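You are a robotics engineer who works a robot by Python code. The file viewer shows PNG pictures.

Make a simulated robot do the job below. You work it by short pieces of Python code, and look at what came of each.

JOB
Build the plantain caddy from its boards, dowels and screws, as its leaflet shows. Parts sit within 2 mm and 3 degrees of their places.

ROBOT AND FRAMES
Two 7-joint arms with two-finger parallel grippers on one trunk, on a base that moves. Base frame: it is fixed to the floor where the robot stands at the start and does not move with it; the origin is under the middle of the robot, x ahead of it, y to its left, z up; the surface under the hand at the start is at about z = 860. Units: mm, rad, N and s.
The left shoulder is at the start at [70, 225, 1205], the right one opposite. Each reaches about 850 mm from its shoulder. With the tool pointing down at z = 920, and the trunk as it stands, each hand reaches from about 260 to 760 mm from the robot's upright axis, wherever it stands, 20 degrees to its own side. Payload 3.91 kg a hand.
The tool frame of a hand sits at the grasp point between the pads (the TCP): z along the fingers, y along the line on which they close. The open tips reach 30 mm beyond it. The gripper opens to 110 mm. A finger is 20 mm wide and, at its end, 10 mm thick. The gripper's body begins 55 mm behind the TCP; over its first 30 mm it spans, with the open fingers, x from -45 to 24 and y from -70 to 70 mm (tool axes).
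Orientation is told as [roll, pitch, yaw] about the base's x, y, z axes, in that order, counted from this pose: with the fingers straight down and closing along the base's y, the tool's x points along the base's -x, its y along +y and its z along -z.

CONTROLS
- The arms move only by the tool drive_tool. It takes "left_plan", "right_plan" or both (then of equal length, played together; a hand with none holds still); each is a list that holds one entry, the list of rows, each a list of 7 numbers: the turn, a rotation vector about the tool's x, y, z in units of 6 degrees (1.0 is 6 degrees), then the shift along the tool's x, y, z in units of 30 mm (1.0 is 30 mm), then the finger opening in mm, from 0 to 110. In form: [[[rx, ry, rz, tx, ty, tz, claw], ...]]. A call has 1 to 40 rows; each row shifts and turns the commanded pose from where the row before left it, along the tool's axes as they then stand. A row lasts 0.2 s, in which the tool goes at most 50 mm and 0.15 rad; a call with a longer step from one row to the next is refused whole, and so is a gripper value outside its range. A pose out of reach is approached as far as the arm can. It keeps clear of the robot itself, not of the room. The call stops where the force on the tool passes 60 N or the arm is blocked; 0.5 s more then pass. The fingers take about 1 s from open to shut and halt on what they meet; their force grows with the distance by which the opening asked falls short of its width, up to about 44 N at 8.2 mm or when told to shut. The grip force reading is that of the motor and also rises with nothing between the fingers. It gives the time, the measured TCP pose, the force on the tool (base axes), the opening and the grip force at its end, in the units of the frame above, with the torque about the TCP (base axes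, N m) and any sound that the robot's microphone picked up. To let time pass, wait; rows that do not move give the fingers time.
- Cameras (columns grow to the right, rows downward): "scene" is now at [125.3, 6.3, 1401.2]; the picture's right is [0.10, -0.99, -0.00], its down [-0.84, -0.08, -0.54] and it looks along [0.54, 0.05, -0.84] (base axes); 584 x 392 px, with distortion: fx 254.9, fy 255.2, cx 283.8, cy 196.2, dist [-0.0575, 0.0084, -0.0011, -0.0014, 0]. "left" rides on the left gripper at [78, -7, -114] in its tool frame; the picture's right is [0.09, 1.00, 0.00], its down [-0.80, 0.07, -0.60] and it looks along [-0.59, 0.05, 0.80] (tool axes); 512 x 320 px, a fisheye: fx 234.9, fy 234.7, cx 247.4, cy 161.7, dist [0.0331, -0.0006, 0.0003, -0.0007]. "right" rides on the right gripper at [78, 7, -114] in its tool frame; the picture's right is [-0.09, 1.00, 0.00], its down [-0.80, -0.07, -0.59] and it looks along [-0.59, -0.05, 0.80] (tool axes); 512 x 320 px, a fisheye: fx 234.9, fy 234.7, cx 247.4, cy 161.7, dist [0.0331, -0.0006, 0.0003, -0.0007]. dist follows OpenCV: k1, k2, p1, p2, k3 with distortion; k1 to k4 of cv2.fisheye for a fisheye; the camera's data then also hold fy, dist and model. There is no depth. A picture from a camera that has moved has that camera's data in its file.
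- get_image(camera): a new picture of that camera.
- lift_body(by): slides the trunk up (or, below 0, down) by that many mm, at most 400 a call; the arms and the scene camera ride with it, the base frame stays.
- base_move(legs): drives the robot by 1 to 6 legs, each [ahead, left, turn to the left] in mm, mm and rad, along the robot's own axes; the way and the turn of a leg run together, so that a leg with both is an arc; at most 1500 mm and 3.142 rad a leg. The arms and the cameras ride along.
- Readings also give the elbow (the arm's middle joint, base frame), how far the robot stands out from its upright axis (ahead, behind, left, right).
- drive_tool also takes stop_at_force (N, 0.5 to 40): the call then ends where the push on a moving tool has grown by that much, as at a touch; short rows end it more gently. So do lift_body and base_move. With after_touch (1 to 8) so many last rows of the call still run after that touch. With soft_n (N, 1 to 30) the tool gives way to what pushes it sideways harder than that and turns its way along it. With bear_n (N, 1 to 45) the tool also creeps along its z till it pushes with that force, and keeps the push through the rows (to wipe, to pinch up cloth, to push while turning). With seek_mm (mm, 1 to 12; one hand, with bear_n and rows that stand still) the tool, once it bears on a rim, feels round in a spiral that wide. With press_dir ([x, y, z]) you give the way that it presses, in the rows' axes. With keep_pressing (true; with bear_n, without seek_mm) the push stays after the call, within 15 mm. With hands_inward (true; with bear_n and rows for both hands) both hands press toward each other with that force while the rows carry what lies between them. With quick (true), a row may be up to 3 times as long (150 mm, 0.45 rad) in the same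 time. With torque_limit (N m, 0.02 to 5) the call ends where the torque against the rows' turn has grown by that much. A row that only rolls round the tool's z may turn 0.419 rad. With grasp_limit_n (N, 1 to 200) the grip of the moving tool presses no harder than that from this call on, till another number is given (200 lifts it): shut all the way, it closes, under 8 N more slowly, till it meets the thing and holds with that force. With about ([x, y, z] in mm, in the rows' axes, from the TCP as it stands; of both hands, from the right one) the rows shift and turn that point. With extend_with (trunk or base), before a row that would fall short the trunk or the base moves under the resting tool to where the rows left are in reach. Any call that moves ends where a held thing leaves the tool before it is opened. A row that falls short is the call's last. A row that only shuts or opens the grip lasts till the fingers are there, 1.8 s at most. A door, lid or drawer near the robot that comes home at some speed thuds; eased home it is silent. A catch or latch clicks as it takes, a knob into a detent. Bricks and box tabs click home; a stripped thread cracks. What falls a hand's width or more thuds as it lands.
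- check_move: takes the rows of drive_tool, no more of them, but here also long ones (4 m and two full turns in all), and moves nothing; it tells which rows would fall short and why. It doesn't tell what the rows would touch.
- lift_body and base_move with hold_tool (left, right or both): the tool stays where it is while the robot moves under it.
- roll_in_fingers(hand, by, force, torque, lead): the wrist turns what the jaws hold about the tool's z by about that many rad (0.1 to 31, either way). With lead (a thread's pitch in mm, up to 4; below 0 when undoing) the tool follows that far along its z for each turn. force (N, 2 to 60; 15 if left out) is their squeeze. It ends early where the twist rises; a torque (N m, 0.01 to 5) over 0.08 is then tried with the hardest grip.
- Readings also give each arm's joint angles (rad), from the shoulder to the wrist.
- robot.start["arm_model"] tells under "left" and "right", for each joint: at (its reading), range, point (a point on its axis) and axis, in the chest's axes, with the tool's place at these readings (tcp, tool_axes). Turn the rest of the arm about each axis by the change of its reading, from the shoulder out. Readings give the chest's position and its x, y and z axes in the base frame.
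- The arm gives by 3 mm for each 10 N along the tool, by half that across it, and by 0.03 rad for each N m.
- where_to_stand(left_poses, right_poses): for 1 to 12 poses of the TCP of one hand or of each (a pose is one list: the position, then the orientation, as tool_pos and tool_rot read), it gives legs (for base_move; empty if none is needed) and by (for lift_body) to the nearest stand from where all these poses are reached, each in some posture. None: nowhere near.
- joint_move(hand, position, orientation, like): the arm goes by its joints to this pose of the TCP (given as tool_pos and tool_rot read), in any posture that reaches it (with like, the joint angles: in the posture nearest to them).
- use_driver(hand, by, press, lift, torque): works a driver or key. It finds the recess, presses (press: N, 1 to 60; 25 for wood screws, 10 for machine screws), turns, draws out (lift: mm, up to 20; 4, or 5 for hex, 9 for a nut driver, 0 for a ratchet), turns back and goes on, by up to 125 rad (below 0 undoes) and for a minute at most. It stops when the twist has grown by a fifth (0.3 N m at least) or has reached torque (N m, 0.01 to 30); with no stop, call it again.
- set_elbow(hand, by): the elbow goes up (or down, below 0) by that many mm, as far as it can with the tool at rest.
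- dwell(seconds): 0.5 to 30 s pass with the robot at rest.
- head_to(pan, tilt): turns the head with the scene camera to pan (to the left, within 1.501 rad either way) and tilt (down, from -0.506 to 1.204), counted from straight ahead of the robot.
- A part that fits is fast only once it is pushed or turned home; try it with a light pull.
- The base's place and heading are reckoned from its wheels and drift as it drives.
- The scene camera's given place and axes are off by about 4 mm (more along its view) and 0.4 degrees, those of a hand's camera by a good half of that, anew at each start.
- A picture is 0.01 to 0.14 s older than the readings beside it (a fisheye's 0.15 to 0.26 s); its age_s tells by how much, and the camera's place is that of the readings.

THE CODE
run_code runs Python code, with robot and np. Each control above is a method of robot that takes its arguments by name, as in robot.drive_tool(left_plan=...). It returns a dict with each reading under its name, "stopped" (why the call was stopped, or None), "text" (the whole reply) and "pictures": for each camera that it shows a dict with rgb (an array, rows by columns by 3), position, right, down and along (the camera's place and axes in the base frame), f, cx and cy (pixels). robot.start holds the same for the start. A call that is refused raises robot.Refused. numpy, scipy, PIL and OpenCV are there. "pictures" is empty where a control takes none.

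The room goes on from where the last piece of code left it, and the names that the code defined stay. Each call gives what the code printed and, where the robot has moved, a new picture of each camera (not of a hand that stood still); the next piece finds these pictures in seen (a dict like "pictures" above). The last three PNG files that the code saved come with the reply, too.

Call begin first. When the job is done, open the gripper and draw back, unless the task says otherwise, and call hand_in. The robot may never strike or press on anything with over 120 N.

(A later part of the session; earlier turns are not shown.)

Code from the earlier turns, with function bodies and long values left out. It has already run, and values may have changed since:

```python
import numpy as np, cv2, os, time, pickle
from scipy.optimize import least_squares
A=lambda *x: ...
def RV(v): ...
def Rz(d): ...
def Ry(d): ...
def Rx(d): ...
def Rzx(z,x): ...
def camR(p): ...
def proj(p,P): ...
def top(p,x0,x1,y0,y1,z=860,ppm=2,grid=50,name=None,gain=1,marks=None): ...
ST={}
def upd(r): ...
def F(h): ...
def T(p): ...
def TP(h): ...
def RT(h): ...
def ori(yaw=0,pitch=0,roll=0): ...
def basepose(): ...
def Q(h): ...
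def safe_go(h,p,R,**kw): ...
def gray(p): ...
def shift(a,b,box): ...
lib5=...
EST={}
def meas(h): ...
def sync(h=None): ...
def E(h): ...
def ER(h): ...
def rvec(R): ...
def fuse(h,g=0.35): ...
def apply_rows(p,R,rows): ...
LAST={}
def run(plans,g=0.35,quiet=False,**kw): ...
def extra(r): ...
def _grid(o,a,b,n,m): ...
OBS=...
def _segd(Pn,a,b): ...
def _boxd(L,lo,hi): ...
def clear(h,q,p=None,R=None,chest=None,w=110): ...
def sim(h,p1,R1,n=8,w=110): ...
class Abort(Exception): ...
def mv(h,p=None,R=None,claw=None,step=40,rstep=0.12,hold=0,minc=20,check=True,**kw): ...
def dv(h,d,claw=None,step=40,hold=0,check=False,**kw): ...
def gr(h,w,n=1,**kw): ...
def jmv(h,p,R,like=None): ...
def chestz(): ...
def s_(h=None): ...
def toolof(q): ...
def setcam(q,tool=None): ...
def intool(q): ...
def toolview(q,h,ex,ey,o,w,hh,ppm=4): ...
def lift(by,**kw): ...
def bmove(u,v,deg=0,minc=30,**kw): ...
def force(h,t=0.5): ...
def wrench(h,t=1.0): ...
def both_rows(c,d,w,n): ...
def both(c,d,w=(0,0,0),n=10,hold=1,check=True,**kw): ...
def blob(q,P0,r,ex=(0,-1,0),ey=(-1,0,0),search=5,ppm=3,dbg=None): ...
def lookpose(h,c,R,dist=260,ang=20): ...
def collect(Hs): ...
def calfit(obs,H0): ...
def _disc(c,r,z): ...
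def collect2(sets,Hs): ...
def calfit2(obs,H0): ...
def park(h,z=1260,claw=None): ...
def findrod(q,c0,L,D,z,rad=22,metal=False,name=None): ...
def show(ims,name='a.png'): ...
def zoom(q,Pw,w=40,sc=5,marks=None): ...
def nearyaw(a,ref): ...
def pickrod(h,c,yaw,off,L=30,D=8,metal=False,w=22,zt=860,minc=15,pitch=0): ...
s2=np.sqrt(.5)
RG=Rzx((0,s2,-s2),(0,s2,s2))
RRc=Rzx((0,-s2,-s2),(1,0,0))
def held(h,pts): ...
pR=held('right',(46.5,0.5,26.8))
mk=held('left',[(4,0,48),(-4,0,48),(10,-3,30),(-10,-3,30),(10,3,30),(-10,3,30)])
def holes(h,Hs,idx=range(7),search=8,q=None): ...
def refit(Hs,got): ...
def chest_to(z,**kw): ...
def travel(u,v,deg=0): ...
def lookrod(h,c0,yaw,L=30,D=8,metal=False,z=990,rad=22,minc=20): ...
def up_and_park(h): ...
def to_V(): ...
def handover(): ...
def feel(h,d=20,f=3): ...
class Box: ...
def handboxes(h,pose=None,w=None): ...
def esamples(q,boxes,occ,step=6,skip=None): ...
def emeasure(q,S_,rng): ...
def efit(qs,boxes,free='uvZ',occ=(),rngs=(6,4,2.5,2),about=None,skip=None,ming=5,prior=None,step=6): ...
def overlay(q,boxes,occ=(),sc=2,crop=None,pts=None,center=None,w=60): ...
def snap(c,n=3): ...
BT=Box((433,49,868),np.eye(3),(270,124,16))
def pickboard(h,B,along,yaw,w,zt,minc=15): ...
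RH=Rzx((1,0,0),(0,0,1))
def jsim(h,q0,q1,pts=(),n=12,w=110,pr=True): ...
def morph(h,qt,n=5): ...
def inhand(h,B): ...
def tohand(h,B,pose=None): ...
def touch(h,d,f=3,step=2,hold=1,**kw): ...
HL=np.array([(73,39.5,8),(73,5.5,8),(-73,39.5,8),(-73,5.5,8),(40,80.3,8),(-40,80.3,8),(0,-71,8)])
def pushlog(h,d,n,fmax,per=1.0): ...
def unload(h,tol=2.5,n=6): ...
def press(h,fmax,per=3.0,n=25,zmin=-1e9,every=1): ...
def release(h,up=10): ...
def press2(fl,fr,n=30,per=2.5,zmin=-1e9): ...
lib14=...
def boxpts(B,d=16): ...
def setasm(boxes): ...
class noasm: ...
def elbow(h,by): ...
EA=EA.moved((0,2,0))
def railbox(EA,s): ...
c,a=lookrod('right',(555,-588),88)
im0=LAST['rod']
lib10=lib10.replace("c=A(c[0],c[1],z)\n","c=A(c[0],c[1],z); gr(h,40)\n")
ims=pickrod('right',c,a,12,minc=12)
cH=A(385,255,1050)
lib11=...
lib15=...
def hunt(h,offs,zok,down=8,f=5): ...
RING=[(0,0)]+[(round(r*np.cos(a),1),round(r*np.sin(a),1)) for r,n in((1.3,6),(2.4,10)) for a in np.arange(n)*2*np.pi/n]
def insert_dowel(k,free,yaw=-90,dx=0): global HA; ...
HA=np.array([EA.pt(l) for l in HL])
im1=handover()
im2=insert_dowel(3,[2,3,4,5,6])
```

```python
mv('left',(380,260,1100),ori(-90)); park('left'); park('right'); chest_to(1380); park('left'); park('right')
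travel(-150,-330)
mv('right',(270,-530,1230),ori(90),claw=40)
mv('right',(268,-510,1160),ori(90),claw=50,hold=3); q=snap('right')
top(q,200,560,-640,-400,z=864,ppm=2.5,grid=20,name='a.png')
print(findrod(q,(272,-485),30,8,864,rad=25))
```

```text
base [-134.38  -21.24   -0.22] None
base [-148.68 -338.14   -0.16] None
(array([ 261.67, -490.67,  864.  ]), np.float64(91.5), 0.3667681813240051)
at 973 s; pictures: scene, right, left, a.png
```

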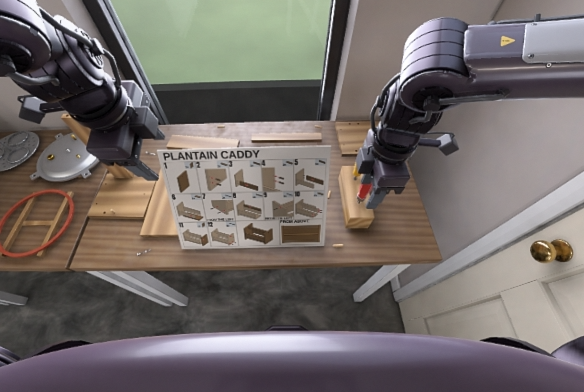

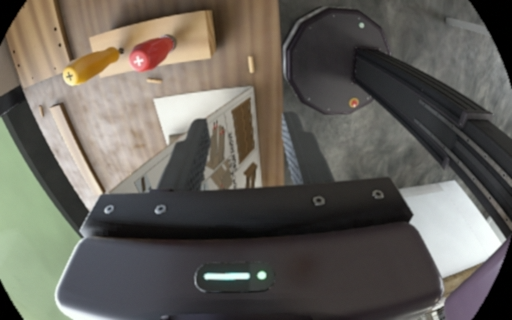

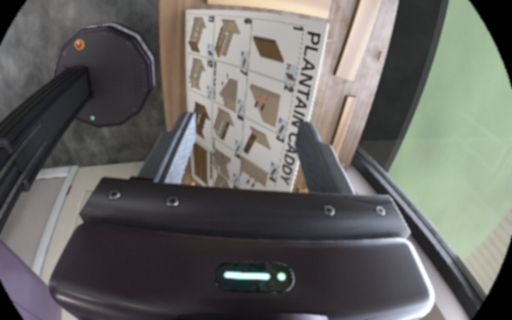

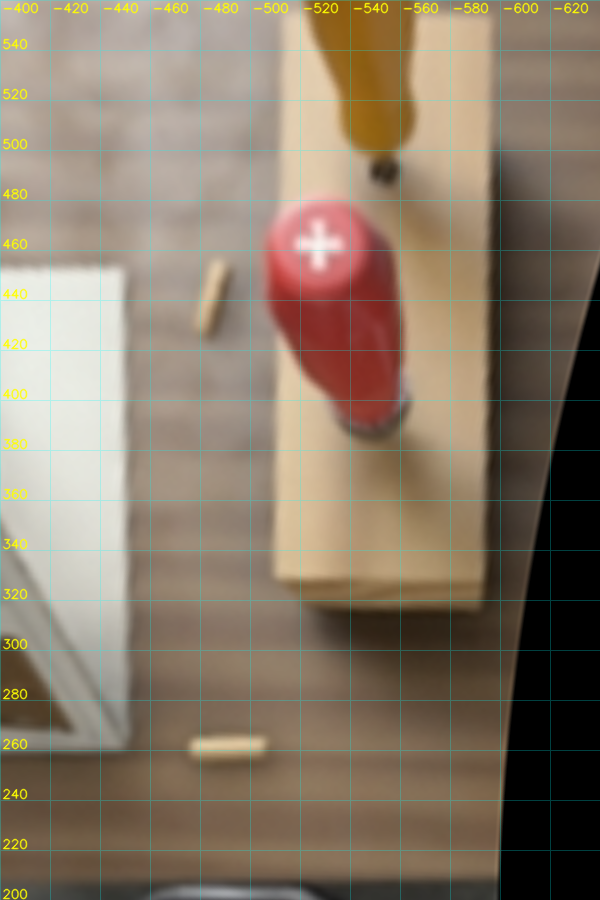

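```python
lib5=lib5.replace("'body':_boxd(L,(-45,-72,-135),(28,72,-55)).min()","'body':min(_boxd(L,(-26,-max(57,w/2+16),-115),(26,max(57,w/2+16),-55)).min(),_boxd(L,(-46,-19,-100),(0,19,-55)).min(),_segd(L,A(0,0,-110),A(0,0,-150)).min()-36)")
src=lib5[lib5.index('def clear('):lib5.index('def sim(')]; exec(src); open('lib5.py','w').write(lib5)
mv('right',(262,-503,1000),ori(91.5),claw=40,hold=2,minc=15)
ims=pickrod('right',(261.5,-490.7),91.5,-12,minc=14); show(ims)
mv('right',(262,-505,1000),None,minc=10); mv('right',(270,-520,1220),None,minc=10); park('right')
travel(-130,235); chest_to(1340)
RG2=Rzx((0,s2,-s2),(0,-s2,-s2)); pG2=cH-RG2@A(-14,0,26)
mv('right',(375,170,1170),Rx(25)@ori(90)); mv('right',pG2,RG2,hold=3)
pR=held('right',(-46.5,0,26.8))
mv('left',pR-RRc[:,2]*130,Rx(-35)@ori(-160),claw=30); mv('left',pR-RRc[:,2]*30,RRc,claw=30,hold=3); s_()
mk=held('right',[(1.5,0,26.8),(-28.5,0,26.8)]); show(ims+[zoom(snap('left'),cH,32,6,mk)])
```

```text
Traceback (most recent call last):
  File "code84", line 5, in <module>
    ims=pickrod('right',(261.5,-490.7),91.5,-12,minc=14); show(ims)
Abort: clearance (13, 'drv/fing')
at 975 s; pictures: scene, right
```

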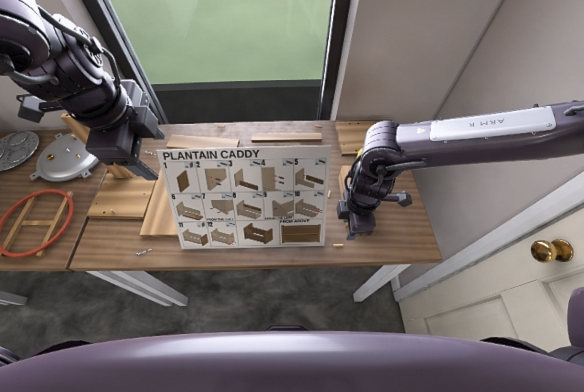

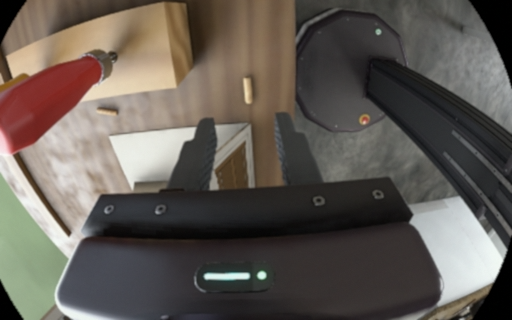

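```python
ims=pickrod('right',(261.5,-490.7),91.5,-12,minc=11); show(ims)
mv('right',(262,-505,1000),None,minc=10); mv('right',(270,-520,1220),None,minc=10); park('right')
travel(-130,235); chest_to(1340)
RG2=Rzx((0,s2,-s2),(0,-s2,-s2)); pG2=cH-RG2@A(-14,0,26)
mv('right',(375,170,1170),Rx(25)@ori(90)); mv('right',pG2,RG2,hold=3)
pR=held('right',(-46.5,0,26.8))
mv('left',pR-RRc[:,2]*130,Rx(-35)@ori(-160),claw=30); mv('left',pR-RRc[:,2]*30,RRc,claw=30,hold=3); s_()
mk=held('right',[(1.5,0,26.8),(-28.5,0,26.8)]); show(ims+[zoom(snap('left'),cH,32,6,mk)])
```

```text
rod [ 260.8 -490.4  864. ] 90.0 0.48 moved [-0.7  0.3  0. ]
touch [ 262.  -503.8  889.7] True
w 6.4 43.9
w 6.4 44.0
base [-125.8   -14.74   -0.27] None
base [-133.28  237.07   -0.27] None
L [ 385.9  301.1 1093.3] rpy [  44.7    0.  -179.9] F [-0.3 -0.7  0.5] M [ 0.03 -0.04 -0.02] w 29.9 g 0.0 q [ 1.89  0.75 -2.19  1.73 -0.41  0.55 -0.36] (99, 'asm/cam')
R [ 385.8  227.5 1060.5] rpy [  0.1 -44.9  89.6] F [ 0.1 -0.1  0. ] M [0.   0.01 0.03] w 6.4 g 43.9 q [ 1.67  0.66 -1.99  1.66 -0.5   0.43  1.17] (79, 'asm/body')
at 1002 s; pictures: scene, right, left, a.png
```

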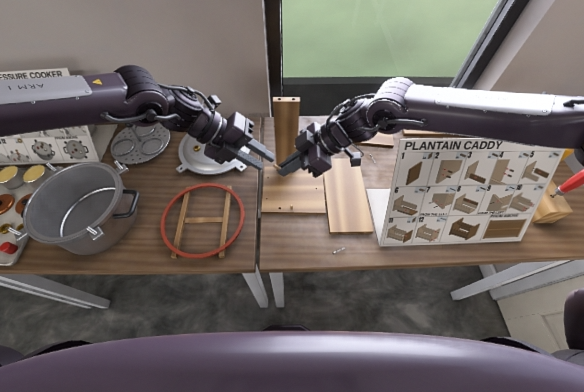

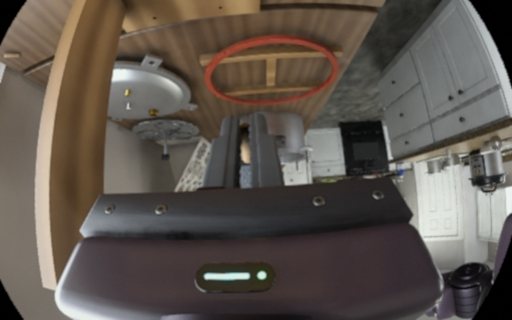

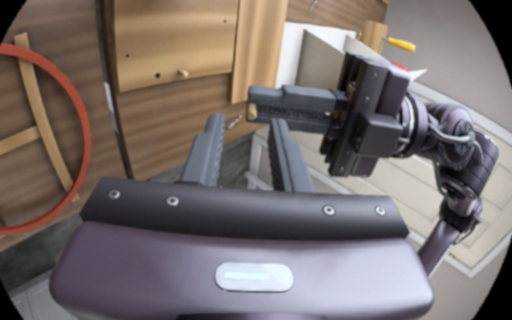

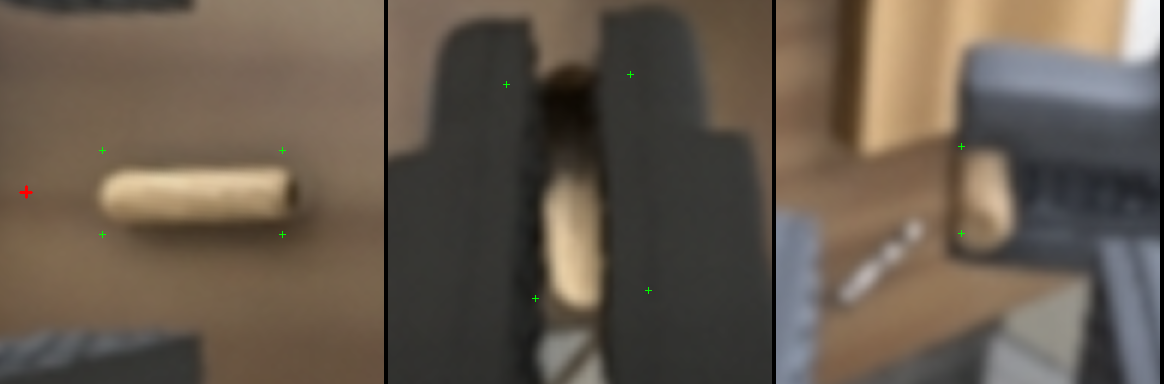

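```python
mv('left',E('left')+ER('left')@A(0,3,0),None,step=3,hold=3,check=False)
mv('left',E('left')+ER('left')@A(0,0,30),None,step=5,hold=3,check=False)
gr('left',0); print(ST['left_gripper_width'],T(F('left')))
assert 4.5<ST['left_gripper_width']<8
gr('right',24); mv('right',E('right')+ER('right')[:,0]*30,None,step=8,hold=2); mv('right',E('right')-ER('right')[:,2]*10,None,claw=70,step=8,hold=4)
mk=held('left',[(4,0,48),(-4,0,48),(4,0,33),(-4,0,33)]); im1=zoom(snap('right'),held('left',(0,0,36)),30,6,mk)
mv('right',E('right')-ER('right')[:,2]*60+A(0,0,60),None); mv('right',(350,50,1240),Rx(15)@ori(90))
im2=insert_dowel(2,[2,4,5,6]); show([im1,im2])
```

```text
6.2 [-0.17  0.15 -0.5 ]
holes [2, 4, 5] shift [-4.36  5.29] turn 0.15 res 0.10
hole [0.3 0.9 0. ] 0.79 0.01
  (0, 0) z 920.1 free [ 1.3 -0.8 -0.3] [-0.03  0.01  0.01]
L [373.9 254.4 911.1] rpy [  0.1  -0.1 -90.1] F [-1.9  2.5 12.2] M [ 0.02  0.05 -0.01] w 6.2 g 43.9 q [ 1.51  0.08 -2.09  1.22 -1.05  0.11  1.19] (91, 'nb/fing')
925.1 [-0. -0. 10.]; 924.7 [-2.  1. 34.]; 924.7 [-1.  2. 39.]; 924.7 [-3.  3. 50.]; 
top 895.3 895.2
at 1055 s; pictures: scene, right, left, a.png
```

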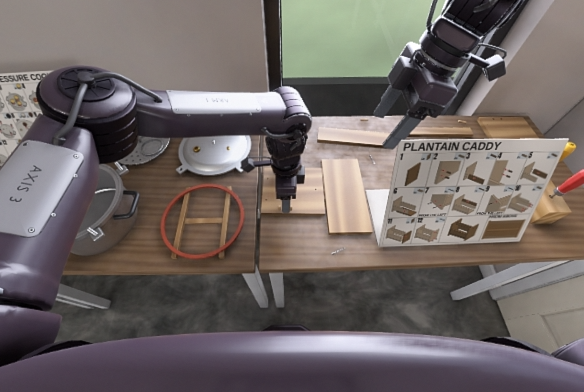

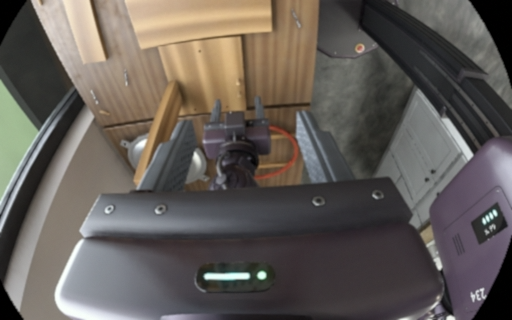

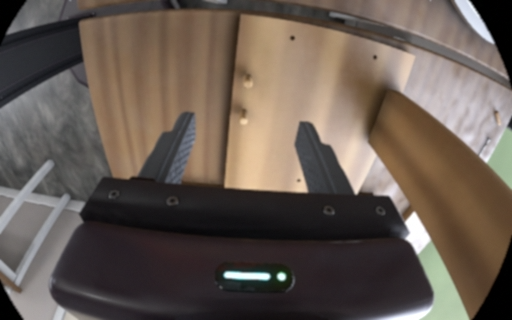

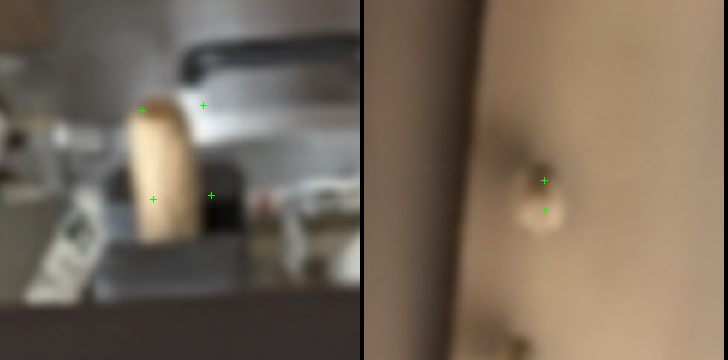

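```python
EA=Box(HA[[0,1,2,3]].mean(0)+A(0,0,-8),Rz(np.degrees(np.arctan2(*(HA[0]-HA[2])[[1,0]]))),(170,190,16)); EA=EA.moved(-EA.R@A(0,22.5,0)); print(EA); setasm([railbox(EA,1)])
mv('left',(380,260,1100),ori(-90)); park('left'); park('right'); chest_to(1380); park('left'); park('right')
travel(70,-170)
mv('left',(630,-30,1220),ori(-95),claw=110); mv('left',(668,-50,1060),ori(-98),hold=3); s_('left')
q=snap('left'); R2=Box((683,-27,868),Rz(81.7),(270,64,16))
R2,=efit([q],[R2],rngs=(12,8,5,3,2)); print(R2)
show([overlay(q,[R2],sc=2.5,crop=(100,0,420,190))])
```

```text
Box([445.8 211.9 868. ], rot [ 0.    0.   -1.97])
base [-135.77  -29.15   -0.27] None
base [  76.41 -171.52   -0.16] None
L [ 669.2  -49.  1059.6] rpy [ -0.1   0.1 -98. ] F [ 0.2  0.5 -0.8] M [-0.   -0.01 -0.02] w 109.9 g 0.1 q [ 1.78  0.24 -2.2   1.18 -1.1   0.4   0.84] (65, 'wall/body')
fit shift [-5.93 -0.11  0.  ] turn deg [0.   0.   0.45] n 80 med px 0.27
Box([677.1 -27.1 868. ], rot [ 0.    0.   82.15])
at 1073 s; pictures: scene, right, left, a.png
```

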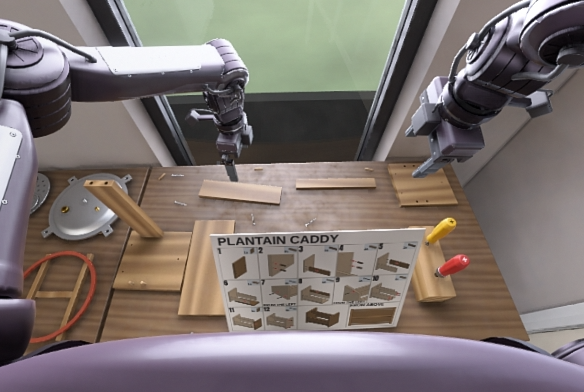

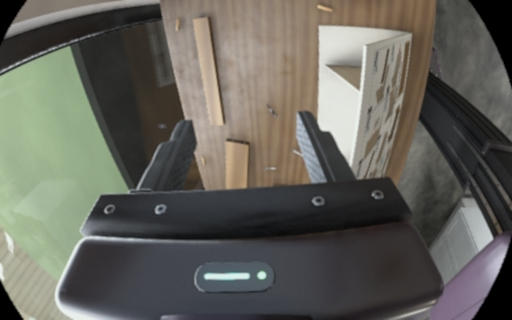

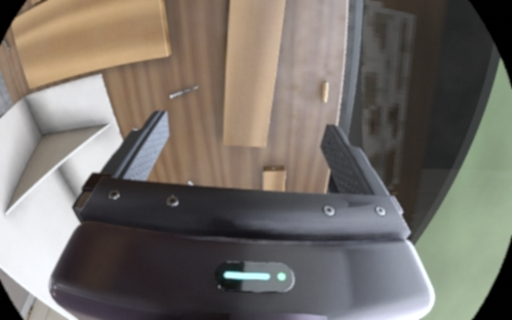

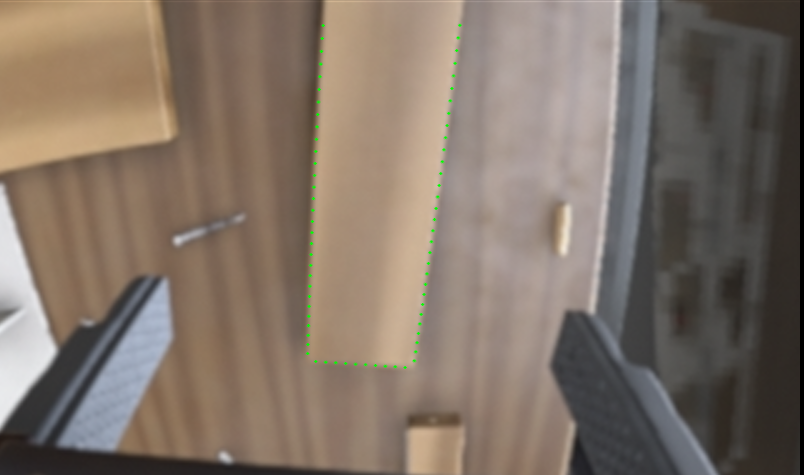

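```python
pickboard('left',R2,(-45,0,0),82.15-180,84,860)
mv('left',(660,-60,1000),None); mv('left',(620,-30,1230),None); park('left')
travel(-205,275)
def to_level(h,p,R):
    b=basepose(); s=1 if h=='left' else -1; mid=A(b[0]+540,b[1]+s*30,p[2]+60)
    mv(h,mid,Rzx((0.62,-0.55*s,-0.5),(0,0,1))); elbow(h,-110); elbow(h,-110); mv(h,p,R,hold=3); s_(h)
mv('left',(290,380,1230),Ry(-30)@ori(-170))
Rr=Rz(-2)@RH
to_level('left',A(345,237,1050),Rr)
```

```text
touch [673.9 -73.3 891. ] True
L [672.3 -73.3 892.4] rpy [  0.1   0.1 -97.8] F [1.3 0.7 0.5] M [ 0.08  0.04 -0.06] w 63.6 g 44.0 q [ 1.32 -0.01 -2.18  0.62 -0.99  0.32  0.66] (75, 'wall/body')
(array([-0.26,  0.59, -2.1 ]), array([-0.07, -0.01, -0.03]))
base [-208.66  -18.73   -0.33] None
base [-207.81  279.61    0.3 ] None
elbow [  35.  727. 1280.] [ 1.03  0.89 -1.44  1.99 -0.27 -0.47 -1.81] 
elbow [ -23.  683. 1170.] [ 0.43  0.67 -0.71  1.97 -0.56 -0.57 -2.15] 
L [ 345.5  236.4 1050.4] rpy [151.9  89.9 -30.1] F [-0.   0.2 -2.2] M [-0.01  0.07  0.  ] w 63.6 g 43.8 q [ 0.29  0.04 -1.2   1.34  1.1  -0.19 -2.87] (140, 'asm/fing')
at 1103 s; pictures: scene, right, left
```

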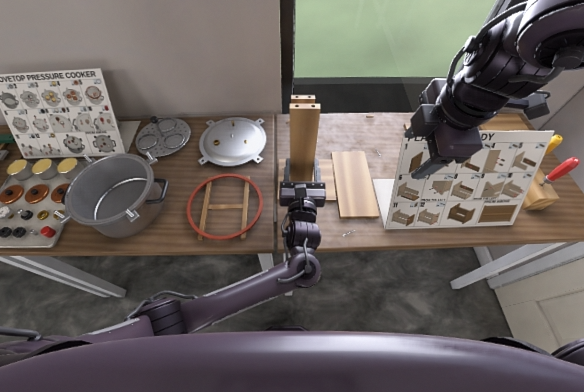

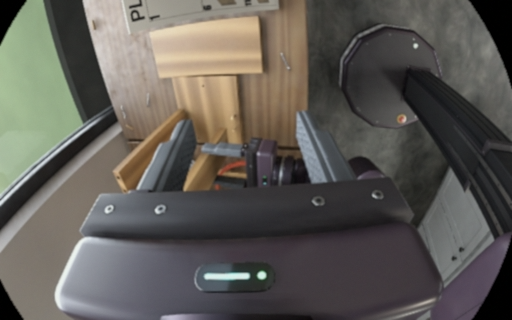

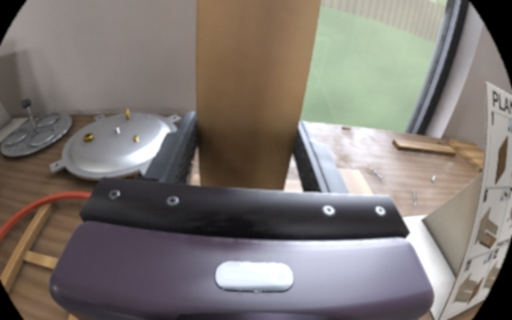

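```python
lib16=r'''
def anchor(q,boxes,hol=(),occ=(),skip=None,rngs=(5,3,2,2),sig=(3,3,1,.1,.1,1.),hn=None,search=6):
    """shift the picture's camera so that the fixed model fits it; hol: list of (point, radius)"""
    q=dict(q); q0p=q['position'].copy(); R0_=camR(q); about=np.mean([b.c for b in boxes],0); x=np.zeros(6); sig=A(sig)
    def cam(x):
        Q_=RV(x[3:]/57.3); o=dict(q); o['position']=about+Q_@(q0p-about)+x[:3]; o['right'],o['down'],o['along']=(Q_@R0_).T; return o
    for k,rng in enumerate(rngs):
        qq=cam(x); S_=esamples(qq,boxes,list(occ)+q.get('occ',[]),6,skip); m,g=emeasure(qq,S_,rng); ok=g>5
        Pn=np.array([boxes[s[0]].pt(s[1]) for s in S_])[ok]; nn=np.array([s[3] for s in S_])[ok]; m=m[ok]; w=np.minimum(g[ok]/20,1); HP=[];HM=[]
        for X,r in hol:
            uv=proj(qq,X)[0]
            if not(8<uv[0]<504 and 8<uv[1]<170) or any(o.hides(qq['position'],A([X]),3)[0] for o in list(occ)+q.get('occ',[])): continue
            Y,con,ro=blob(qq,X,r,search=search if k==0 else 3)
            if con>.25 and ro<.07: HP.append(X); HM.append(proj(qq,Y)[0])
        def res(y):
            o=cam(y); out=[((proj(o,Pn)-m)*nn).sum(1)*w*.5,y/sig*.2]
            if HP: out.append(2.5*(proj(o,HP)-np.array(HM)).ravel())
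            return np.concatenate(out)
        s=least_squares(res,x,loss='soft_l1',f_scale=rng/6); x=s.x
    print('anchor',x.round(2),'edges',len(Pn),'holes',len(HP),'hole res',(np.abs(proj(cam(x),HP)-np.array(HM)).max().round(2) if HP else '-'))
    o=cam(x); o['anch']=x; o['about']=about; return o
'''
open('lib16.py','w').write(lib16); exec(lib16)
elbow('left',50)
mv('left',(349,238,1005),Rr,step=15,hold=3)
mv('right',(400,130,1230),Rx(10)@ori(90),claw=110)
qs=[]
for yaw,tilt,tg,di,an in ((92,15,(420,225,890),270,24),(55,22,(380,232,895),250,26)):
    Ro=Rz(yaw-90)@Rx(tilt)@ori(90); po=lookpose('right',tg,Ro,di,an); print(po)
    try: mv('right',po,Ro,hold=3); qs.append(snap('right',4))
    except Abort as e: print(str(e)[:200])
skipA=lambda bi,l: bi==0 and l[1]<-94
RailT=Box((45,0,24),np.eye(3),(270,64,16)); Rl=inhand('left',RailT); RF=railbox(EA,1)
qa=[anchor(q,[EA,RF],[(EA.pt(HL[k]),2.2) for k in(4,5,6)],occ=[Rl,BT],skip=skipA,rngs=(7,4,3,2),search=9) for q in qs]
an=np.mean([q['anch'] for q in qa],0); Rl=Rl.moved(an[:3],an[3:]/57.3,qa[0]['about'])
Rl2,=efit(qa,[Rl],free='uvzXYZ',prior=np.array([.05,.05,.1,1,1,1]),rngs=(4,3,2,2),about=Rl.pt((-135,0,0)))
print((np.array([Rl2.pt((-135,y,0)) for y in(-17,17)])-EA.c)@EA.R, np.degrees(rvec(Rl2.R@(EA.R@RH).T)))
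show([overlay(q,[EA,RF,Rl2],occ=[BT],sc=3,crop=(130,0,370,180),pts=[EA.pt(HL[k]+A(0,0,z)) for k in(2,3) for z in(0,18)]) for q in qa])
```

```text
elbow [  50.  518. 1150.] [ 0.67  0.1  -1.75  1.25  1.38 -0.63 -2.58] 
[ 429.27  160.22 1009.9 ]
[345.15 170.02 985.8 ]
anchor [ 1.94  0.79 -0.27 -0.05 -0.08 -0.44] edges 98 holes 3 hole res 0.18
anchor [ 2.77  1.99 -0.32 -0.07  0.   -0.52] edges 104 holes 1 hole res 0.04
fit shift [-2.78  5.53 -3.43] turn deg [ 0.02  0.49 -1.11] n 62 med px 0.12
[[-73.23  47.49  44.07]
 [-74.21  13.5   44.11]] [-0.05  0.45 -1.65]
at 1114 s; pictures: scene, right, left, a.png
```

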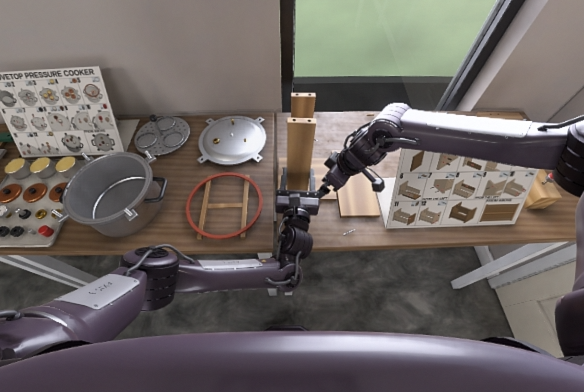

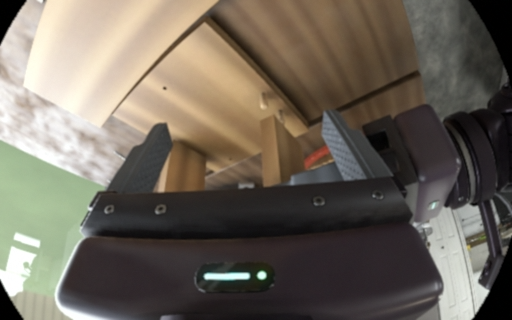

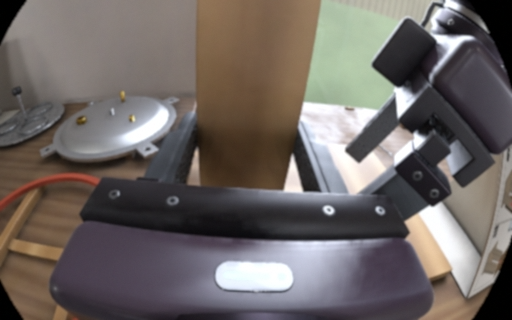

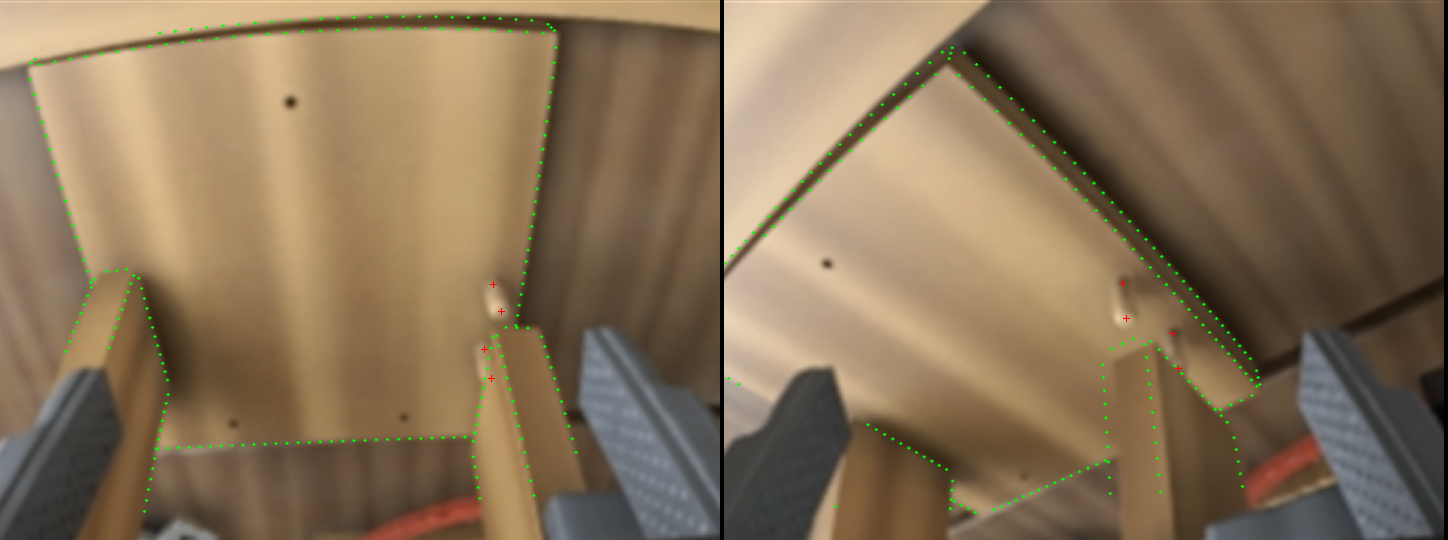

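```python
print((np.array([Rl.pt((-135,y,0)) for y in(-17,17)])-EA.c)@EA.R)
Rl2,=efit(qa,[Rl],free='uvz',prior=np.array([.15,.15,.3]),rngs=(2.5,2,2),about=Rl.pt((-135,0,0)),ming=3)
print((np.array([Rl2.pt((-135,y,0)) for y in(-17,17)])-EA.c)@EA.R, np.degrees(rvec(Rl2.R@(EA.R@RH).T)))
show([overlay(q,[Rl2],occ=[BT],sc=6,center=Rl.pt((-125,0,0)),w=38,pts=[EA.pt(HL[k]+A(0,0,z)) for k in(2,3) for z in(0,18)]) for q in qa])
```

```text
[[-70.6   42.06  47.51]
 [-70.92   8.06  47.54]]
fit shift [-1.53  1.08  1.63] turn deg [0. 0. 0.] n 52 med px 0.24
[[-72.16  43.09  49.14]
 [-72.48   9.09  49.17]] [-0.06 -0.04 -0.54]
at 1114 s; pictures: a.png
```

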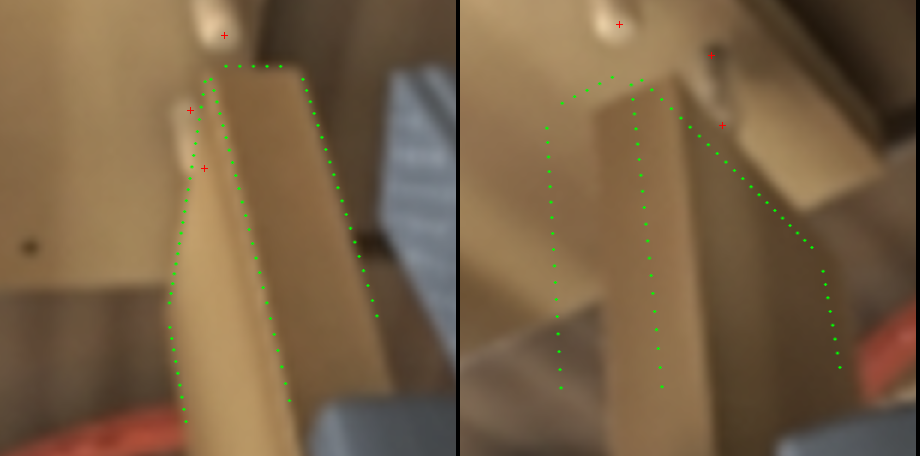

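```python
r=upd(robot.dwell(seconds=0.5)); s_(); print(E('left'),qs[0]['tool'][0],qs[1]['tool'][0],chestz())
print(np.degrees(rvec(RT('left')@ER('left').T)))
```

```text
L [ 347.2  245.7 1003.4] rpy [-83.9  89.4  92.4] F [-8.8 20.2 -3.7] M [ 0.26 -0.04 -1.38] w 63.5 g 43.6 q [ 0.62  0.11 -1.76  1.15  1.32 -0.56 -2.47] (110, 'nb/body')
R [347.8 159.2 988. ] rpy [ -0.3 -21.8  55.5] F [  7.9 -19.7   2.7] M [0.17 0.19 0.76] w 108.1 g 0.1 q [ 1.51  0.66 -1.96  1.55 -0.76 -0.01  1.49] (89, 'leaf/cam')
[ 349.43  237.99 1005.91] [ 428.21  158.89 1012.12] [349.88 157.75 989.29] 1378.6
[ 0.61  0.04 -1.72]
at 1114 s; pictures: scene, left
```

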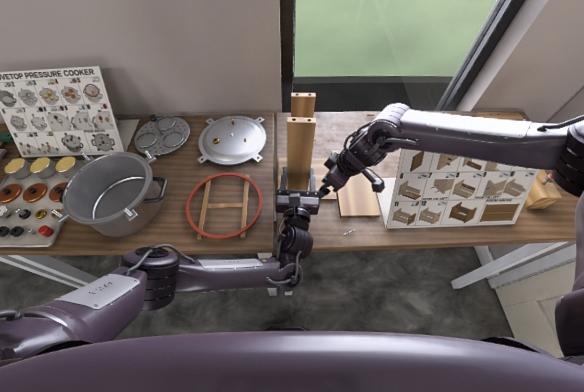

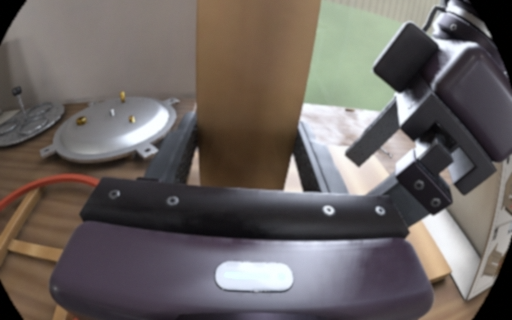

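```python
sync('right'); dv('right',(12,-40,20),step=15,hold=3); s_()
lib17=r'''
HH={'on':True}
def handpts(h,pose=None,w=None):
    p,R=EST[h] if pose is None else pose; w=ST[h+'_gripper_width'] if w is None else w; sy=7 if h=='right' else -7; B=lambda c,sz: Box(p+R@A(c),R,sz)
    return np.vstack([boxpts(b,12) for b in [B((0,s*(w/2+7),-12),(20,14,84)) for s in(-1,1)]+[B((0,0,-83),(50,max(112,w+32),56)),B((-35,0,-75),(20,36,40)),B((0,0,-170),(70,70,110)),B((80,sy,-120),(44,36,44))]])
_sim0=globals().get('_sim0',sim)
def sim(h,p1,R1,n=8,w=110):
    o='left' if h=='right' else 'right'
    if HH['on']: OBS['hand']=np.vstack([handpts(o)]+([boxpts(inhand(o,HELD[o]),12)] if HELD.get(o) is not None else []))
    try: return _sim0(h,p1,R1,n,w)
    finally: OBS.pop('hand',None)
HELD={}
class nohand:
    def __enter__(s): HH['on']=False
    def __exit__(s,*a): HH['on']=True
'''
open('lib17.py','w').write(lib17); exec(lib17)
HELD['left']=RailT
mv('left',(349,236,1000),Rr,step=5,hold=3,check=False)
qs=[]
for yaw,tilt,tg,di,an in ((60,22,(380,232,895),305,26),(92,15,(420,225,890),280,24)):
    Ro=Rz(yaw-90)@Rx(tilt)@ori(90); po=lookpose('right',tg,Ro,di,an); print(po,sim('right',po,Ro))
    try: mv('right',po,Ro,hold=3,minc=12); qs.append(snap('right',4))
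    except Abort as e: print(str(e)[:200])
s_()
def relfit(qs,model,hol,Bk,about,skip=None,occ=(),prior=(.1,.1,.2),free='uvz',rngs=(3,2,2)):
    qa=[anchor(q,model,hol,occ=[Bk]+list(occ),skip=skip,rngs=(7,4,3,2),search=9) for q in qs]
    an=np.mean([q['anch'] for q in qa],0); B0=Bk.moved(an[:3],an[3:]/57.3,qa[0]['about'])
    B1,=efit(qa,[B0],free=free,prior=np.array(prior),rngs=rngs,about=B0.pt(about),ming=3,occ=list(model)+list(occ)); return qa,B0,B1,an
qa,B0,B1,an=relfit(qs,[EA,RF],[(EA.pt(HL[k]),2.2) for k in(4,5,6)],inhand('left',RailT),(-135,0,0),skipA,[BT])
for B in(B0,B1): print((np.array([B.pt((-135,y,0)) for y in(-17,17)])-EA.c)@EA.R, np.degrees(rvec(B.R@(EA.R@RH).T)))
show([overlay(q,[B1],occ=[BT],sc=6,center=B1.pt((-125,0,0)),w=38,pts=[EA.pt(HL[k]+A(0,0,z)) for k in(2,3) for z in(0,18)]) for q in qa])
```

```text
L [ 349.5  238.1 1006. ] rpy [-120.9   90.    57. ] F [ 0.4 -0.2 -3. ] M [ 0.02  0.06 -0.02] w 64.0 g 44.0 q [ 0.62  0.06 -1.74  1.11  1.33 -0.57 -2.48] (117, 'nb/body')
R [ 357.8  128.4 1006.8] rpy [ -0.2 -22.1  55.1] F [ 0.6 -0.6  0.3] M [ 0.02 -0.01  0.03] w 110.0 g 0.1 q [ 1.55  0.73 -1.95  1.55 -0.79  0.04  1.44] (61, 'leaf/body')
[ 330.25  131.82 1022.61] (0, 'hand/fing')
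clearance (0, 'hand/fing')
[ 429.49  153.93 1017.67] (8, 'hand/fing')
clearance (8, 'hand/fing')
L [ 349.4  235.8 1000.5] rpy [  56.6   90.  -125.6] F [ 0.9  0.3 -1.9] M [0.   0.08 0.01] w 64.0 g 43.8 q [ 0.61  0.05 -1.74  1.07  1.33 -0.56 -2.46] (113, 'nb/body')
R [ 357.6  128.5 1006.7] rpy [ -0.2 -22.1  55.1] F [ 0.2 -0.7  0.6] M [ 0.02 -0.01 -0.04] w 110.0 g 0.1 q [ 1.55  0.73 -1.95  1.55 -0.79  0.04  1.44] (61, 'leaf/body')
Traceback (most recent call last):
  File "code92", line 32, in <module>
    qa,B0,B1,an=relfit(qs,[EA,RF],[(EA.pt(HL[k]),2.2) for k in(4,5,6)],inhand('left',RailT),(-135,0,0),skipA,[BT])
                ~~~~~~^^^^^^^^^^^^^^^^^^^^^^^^^^^^^^^^^^^^^^^^^^^^^^^^^^^^^^^^^^^^^^^^^^^^^^^^^^^^^^^^^^^^^^^^^^^^
  File "code92", line 30, in relfit
    an=np.mean([q['anch'] for q in qa],0); B0=Bk.moved(an[:3],an[3:]/57.3,qa[0]['about'])
                                                       ~~^^^^
IndexError: invalid index to scalar variable.
at 1117 s; pictures: scene, right, left
```

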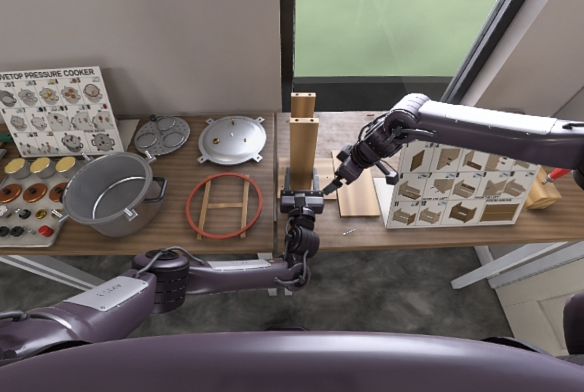

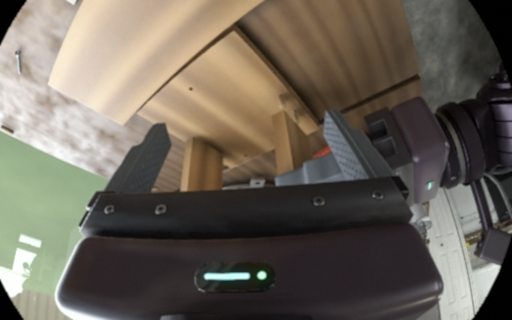

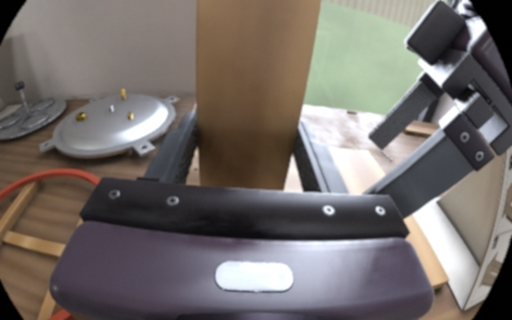

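```python
dv('right',(5,-14,0),hold=3); qs=[snap('right',4)]
mv('right',(430,132,1010),Rz(2)@Rx(15)@ori(90),hold=3,minc=12); qs.append(snap('right',4)); s_()
qa,B0,B1,an=relfit(qs,[EA,RF],[(EA.pt(HL[k]),2.2) for k in(4,5,6)],inhand('left',RailT),(-135,0,0),skipA,[BT])
for B in(B0,B1): print((np.array([B.pt((-135,y,0)) for y in(-17,17)])-EA.c)@EA.R, np.degrees(rvec(B.R@(EA.R@RH).T)))
show([overlay(q,[B1],occ=[BT],sc=6,center=B1.pt((-125,0,0)),w=38,pts=[EA.pt(HL[k]+A(0,0,z)) for k in(2,3) for z in(0,18)]) for q in qa])
```

```text
Traceback (most recent call last):
  File "code93", line 3, in <module>
    mv('right',(430,132,1010),Rz(2)@Rx(15)@ori(90),hold=3,minc=12); qs.append(snap('right',4)); s_()
    ~~^^^^^^^^^^^^^^^^^^^^^^^^^^^^^^^^^^^^^^^^^^^^^^^^^^^^^^^^^^^^
Abort: clearance (11, 'leaf/cam')
at 1118 s; pictures: scene, right, left
```

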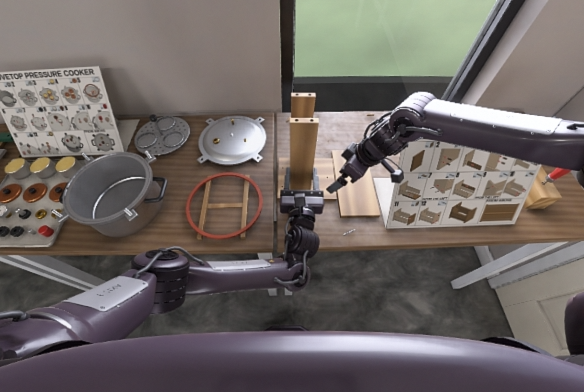

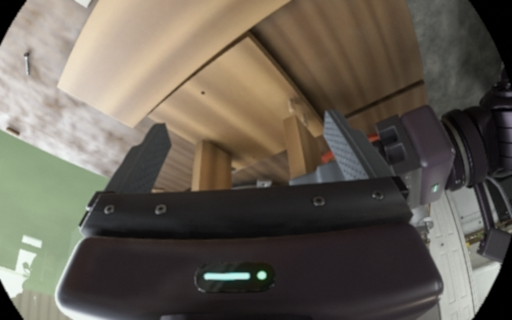

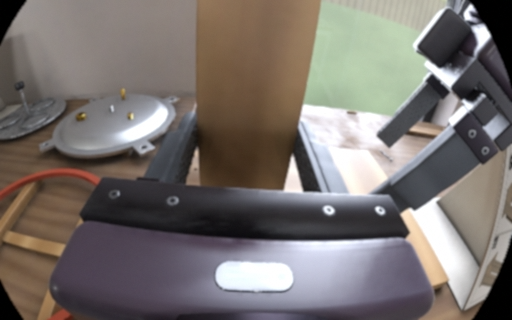

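```python
mv('right',(425,140,1005),Rz(2)@Rx(5)@ori(90),claw=90,hold=3,minc=12); qs.append(snap('right',4)); s_()
qa,B0,B1,an=relfit(qs,[EA,RF],[(EA.pt(HL[k]),2.2) for k in(4,5,6)],inhand('left',RailT),(-135,0,0),skipA,[BT])
for B in(B0,B1): print((np.array([B.pt((-135,y,0)) for y in(-17,17)])-EA.c)@EA.R, np.degrees(rvec(B.R@(EA.R@RH).T)))
show([overlay(q,[B1],occ=[BT],sc=6,center=B1.pt((-125,0,0)),w=38,pts=[EA.pt(HL[k]+A(0,0,z)) for k in(2,3) for z in(0,18)]) for q in qa])
```

```text
L [ 349.4  236.  1000.1] rpy [  67.    89.9 -114.9] F [-0.2  0.5 -2.1] M [ 0.03  0.06 -0.01] w 64.0 g 44.0 q [ 0.61  0.04 -1.75  1.06  1.33 -0.56 -2.45] (112, 'nb/body')
R [ 426.5  140.8 1004.6] rpy [ 0.2 -5.2 91.9] F [-0.5  0.3  0.2] M [-0.01 -0.02 -0.01] w 89.9 g 0.1 q [ 1.6   0.17 -2.22  0.83 -1.02  0.51  0.76] (45, 'asm/body')
anchor [ 1.18  1.72 -0.93 -0.12  0.05 -0.54] edges 104 holes 1 hole res 0.05
anchor [ 1.37  2.5  -1.52  0.01 -0.01 -0.36] edges 34 holes 1 hole res 0.01
fit shift [ 0.03 -1.66  5.65] turn deg [0. 0. 0.] n 60 med px 0.13
[[-71.97  40.57  40.96]
 [-72.3    6.57  41.  ]] [-0.07  0.03 -0.54]
[[-71.89  38.92  46.6 ]
 [-72.21   4.92  46.65]] [-0.07  0.03 -0.54]
at 1121 s; pictures: scene, right, left, a.png
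```

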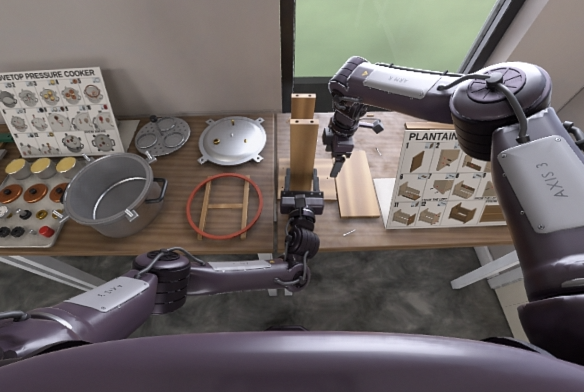

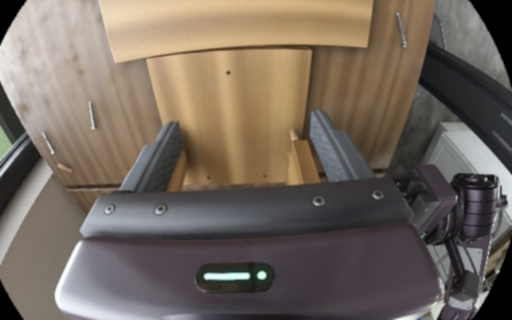

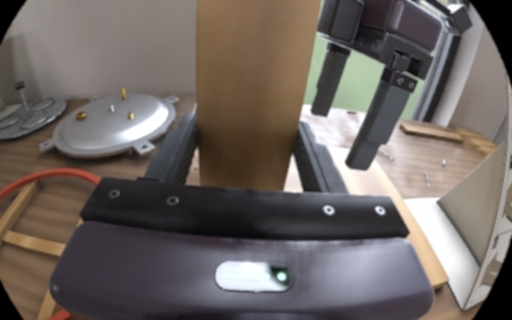

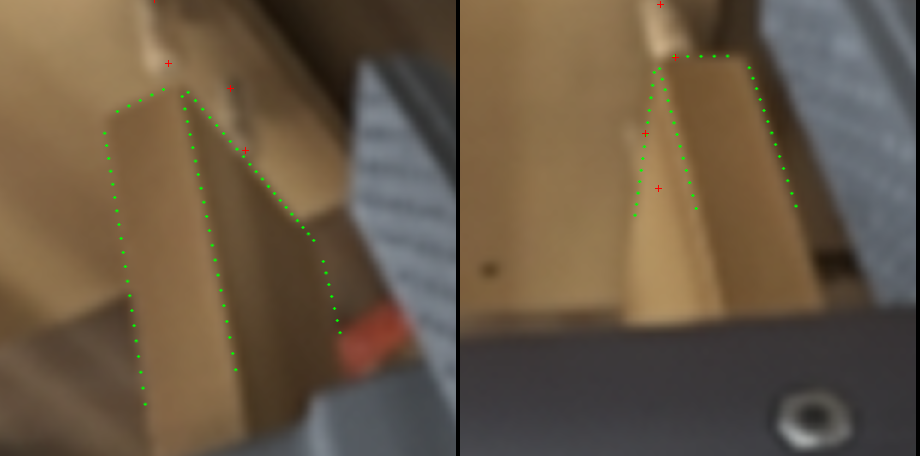

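```python
mv('left',E('left')+A(-0.5,-0.2,-12),Rz(0.5)@ER('left'),step=4,hold=3,check=False)
s=touch('left',(0,0,-14),5,0.5); z1=TP('left')[2]; print(bool(s)); s_('left')
q=snap('right',4); show([zoom(q,EA.pt((-73,10,30)),36,6)])
```

```text
True
L [348.3 235.7 978.4] rpy [-113.2   90.    65.3] F [-0.  -1.3  0.2] M [ 0.04 -0.04  0.09] w 64.0 g 44.0 q [ 0.57 -0.01 -1.74  0.94  1.31 -0.53 -2.39] (97, 'nb/body')
at 1128 s; pictures: scene, left, a.png
```

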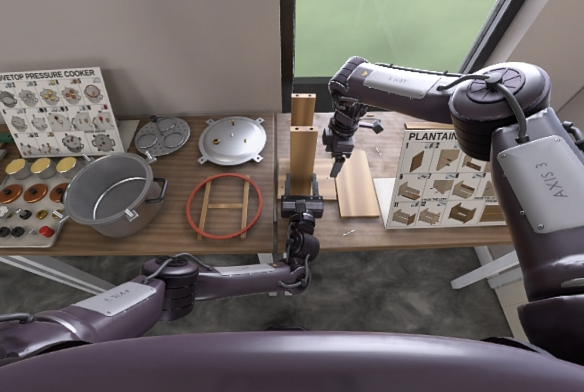

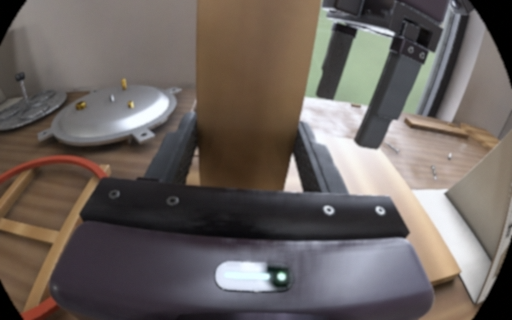

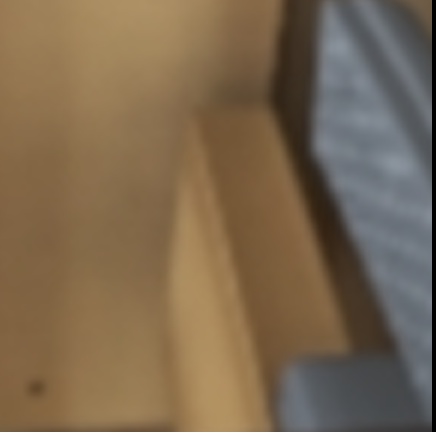

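```python
press('left',22,per=2.0)
```

```text
978.3 [-1. -1.  3.]; 979.3 [-2.  2.  7.]; 978.8 [-1.  0. 10.]; 976.7 [-1.  1. 12.]; 976.8 [-2.  0. 17.]; 976.6 [-1.  1. 18.]; 975.2 [-2.  1. 19.]; 974.7 [-2.  1. 21.]; 974.5 [-0.  1. 22.];
at 1136 s; pictures: scene, left
```

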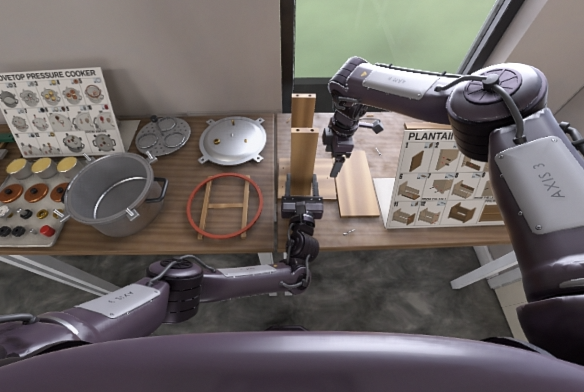

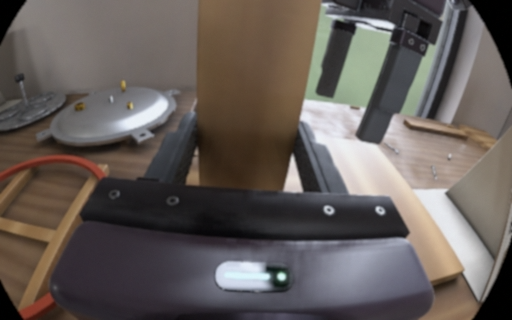

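```python
unload('left')
mv('right',(410,130,1120),ori(90),claw=60,minc=12); mv('right',(390,140,1235),ori(90),minc=12)
mv('right',(373,215,1235),ori(90),claw=60,hold=4); q=snap('right',4)
c0=EA.pt((-73,22.5,0)); tp=[blob(q,A(c0[0],c0[1]+y,1158),4,search=9)[0] for y in(-17,17)]; ct=np.mean(tp,0); print(tp,c0)
with nohand(): mv('right',(ct[0],ct[1],1203),ori(90),claw=0,step=10,hold=4)
print('top',feel('right')); s_()
```

```text
L [348.6 235.1 974.2] rpy [-174.1   89.4    4.4] F [ 1.4 -0.7 -1.5] M [ 0.03 -0.36 -0.06] w 64.0 g 43.6 q [ 0.56 -0.02 -1.74  0.91  1.31 -0.5  -2.38] (94, 'nb/body')
[array([ 373.21,  219.32, 1158.  ]), array([ 374.35,  253.18, 1158.  ])] [373.59 236.94 868.  ]
top 1157.6
L [349.  236.2 975.9] rpy [-77.6  89.9 100.9] F [-0.7 -0.1 -1.8] M [ 0.01 -0.29 -0.02] w 64.0 g 43.1 q [ 0.56 -0.01 -1.73  0.93  1.31 -0.52 -2.39] (96, 'nb/body')
R [ 375.8  236.7 1187.6] rpy [ 0.3  0.1 90.1] F [ 2.  -0.1  0.6] M [ 0.05 -0.    0.  ] w 0.0 g 21.7 q [ 2.04  0.05 -2.18  1.16 -1.22  0.65  1.08] (124, 'asm/fing')
at 1151 s; pictures: scene, right, left
```

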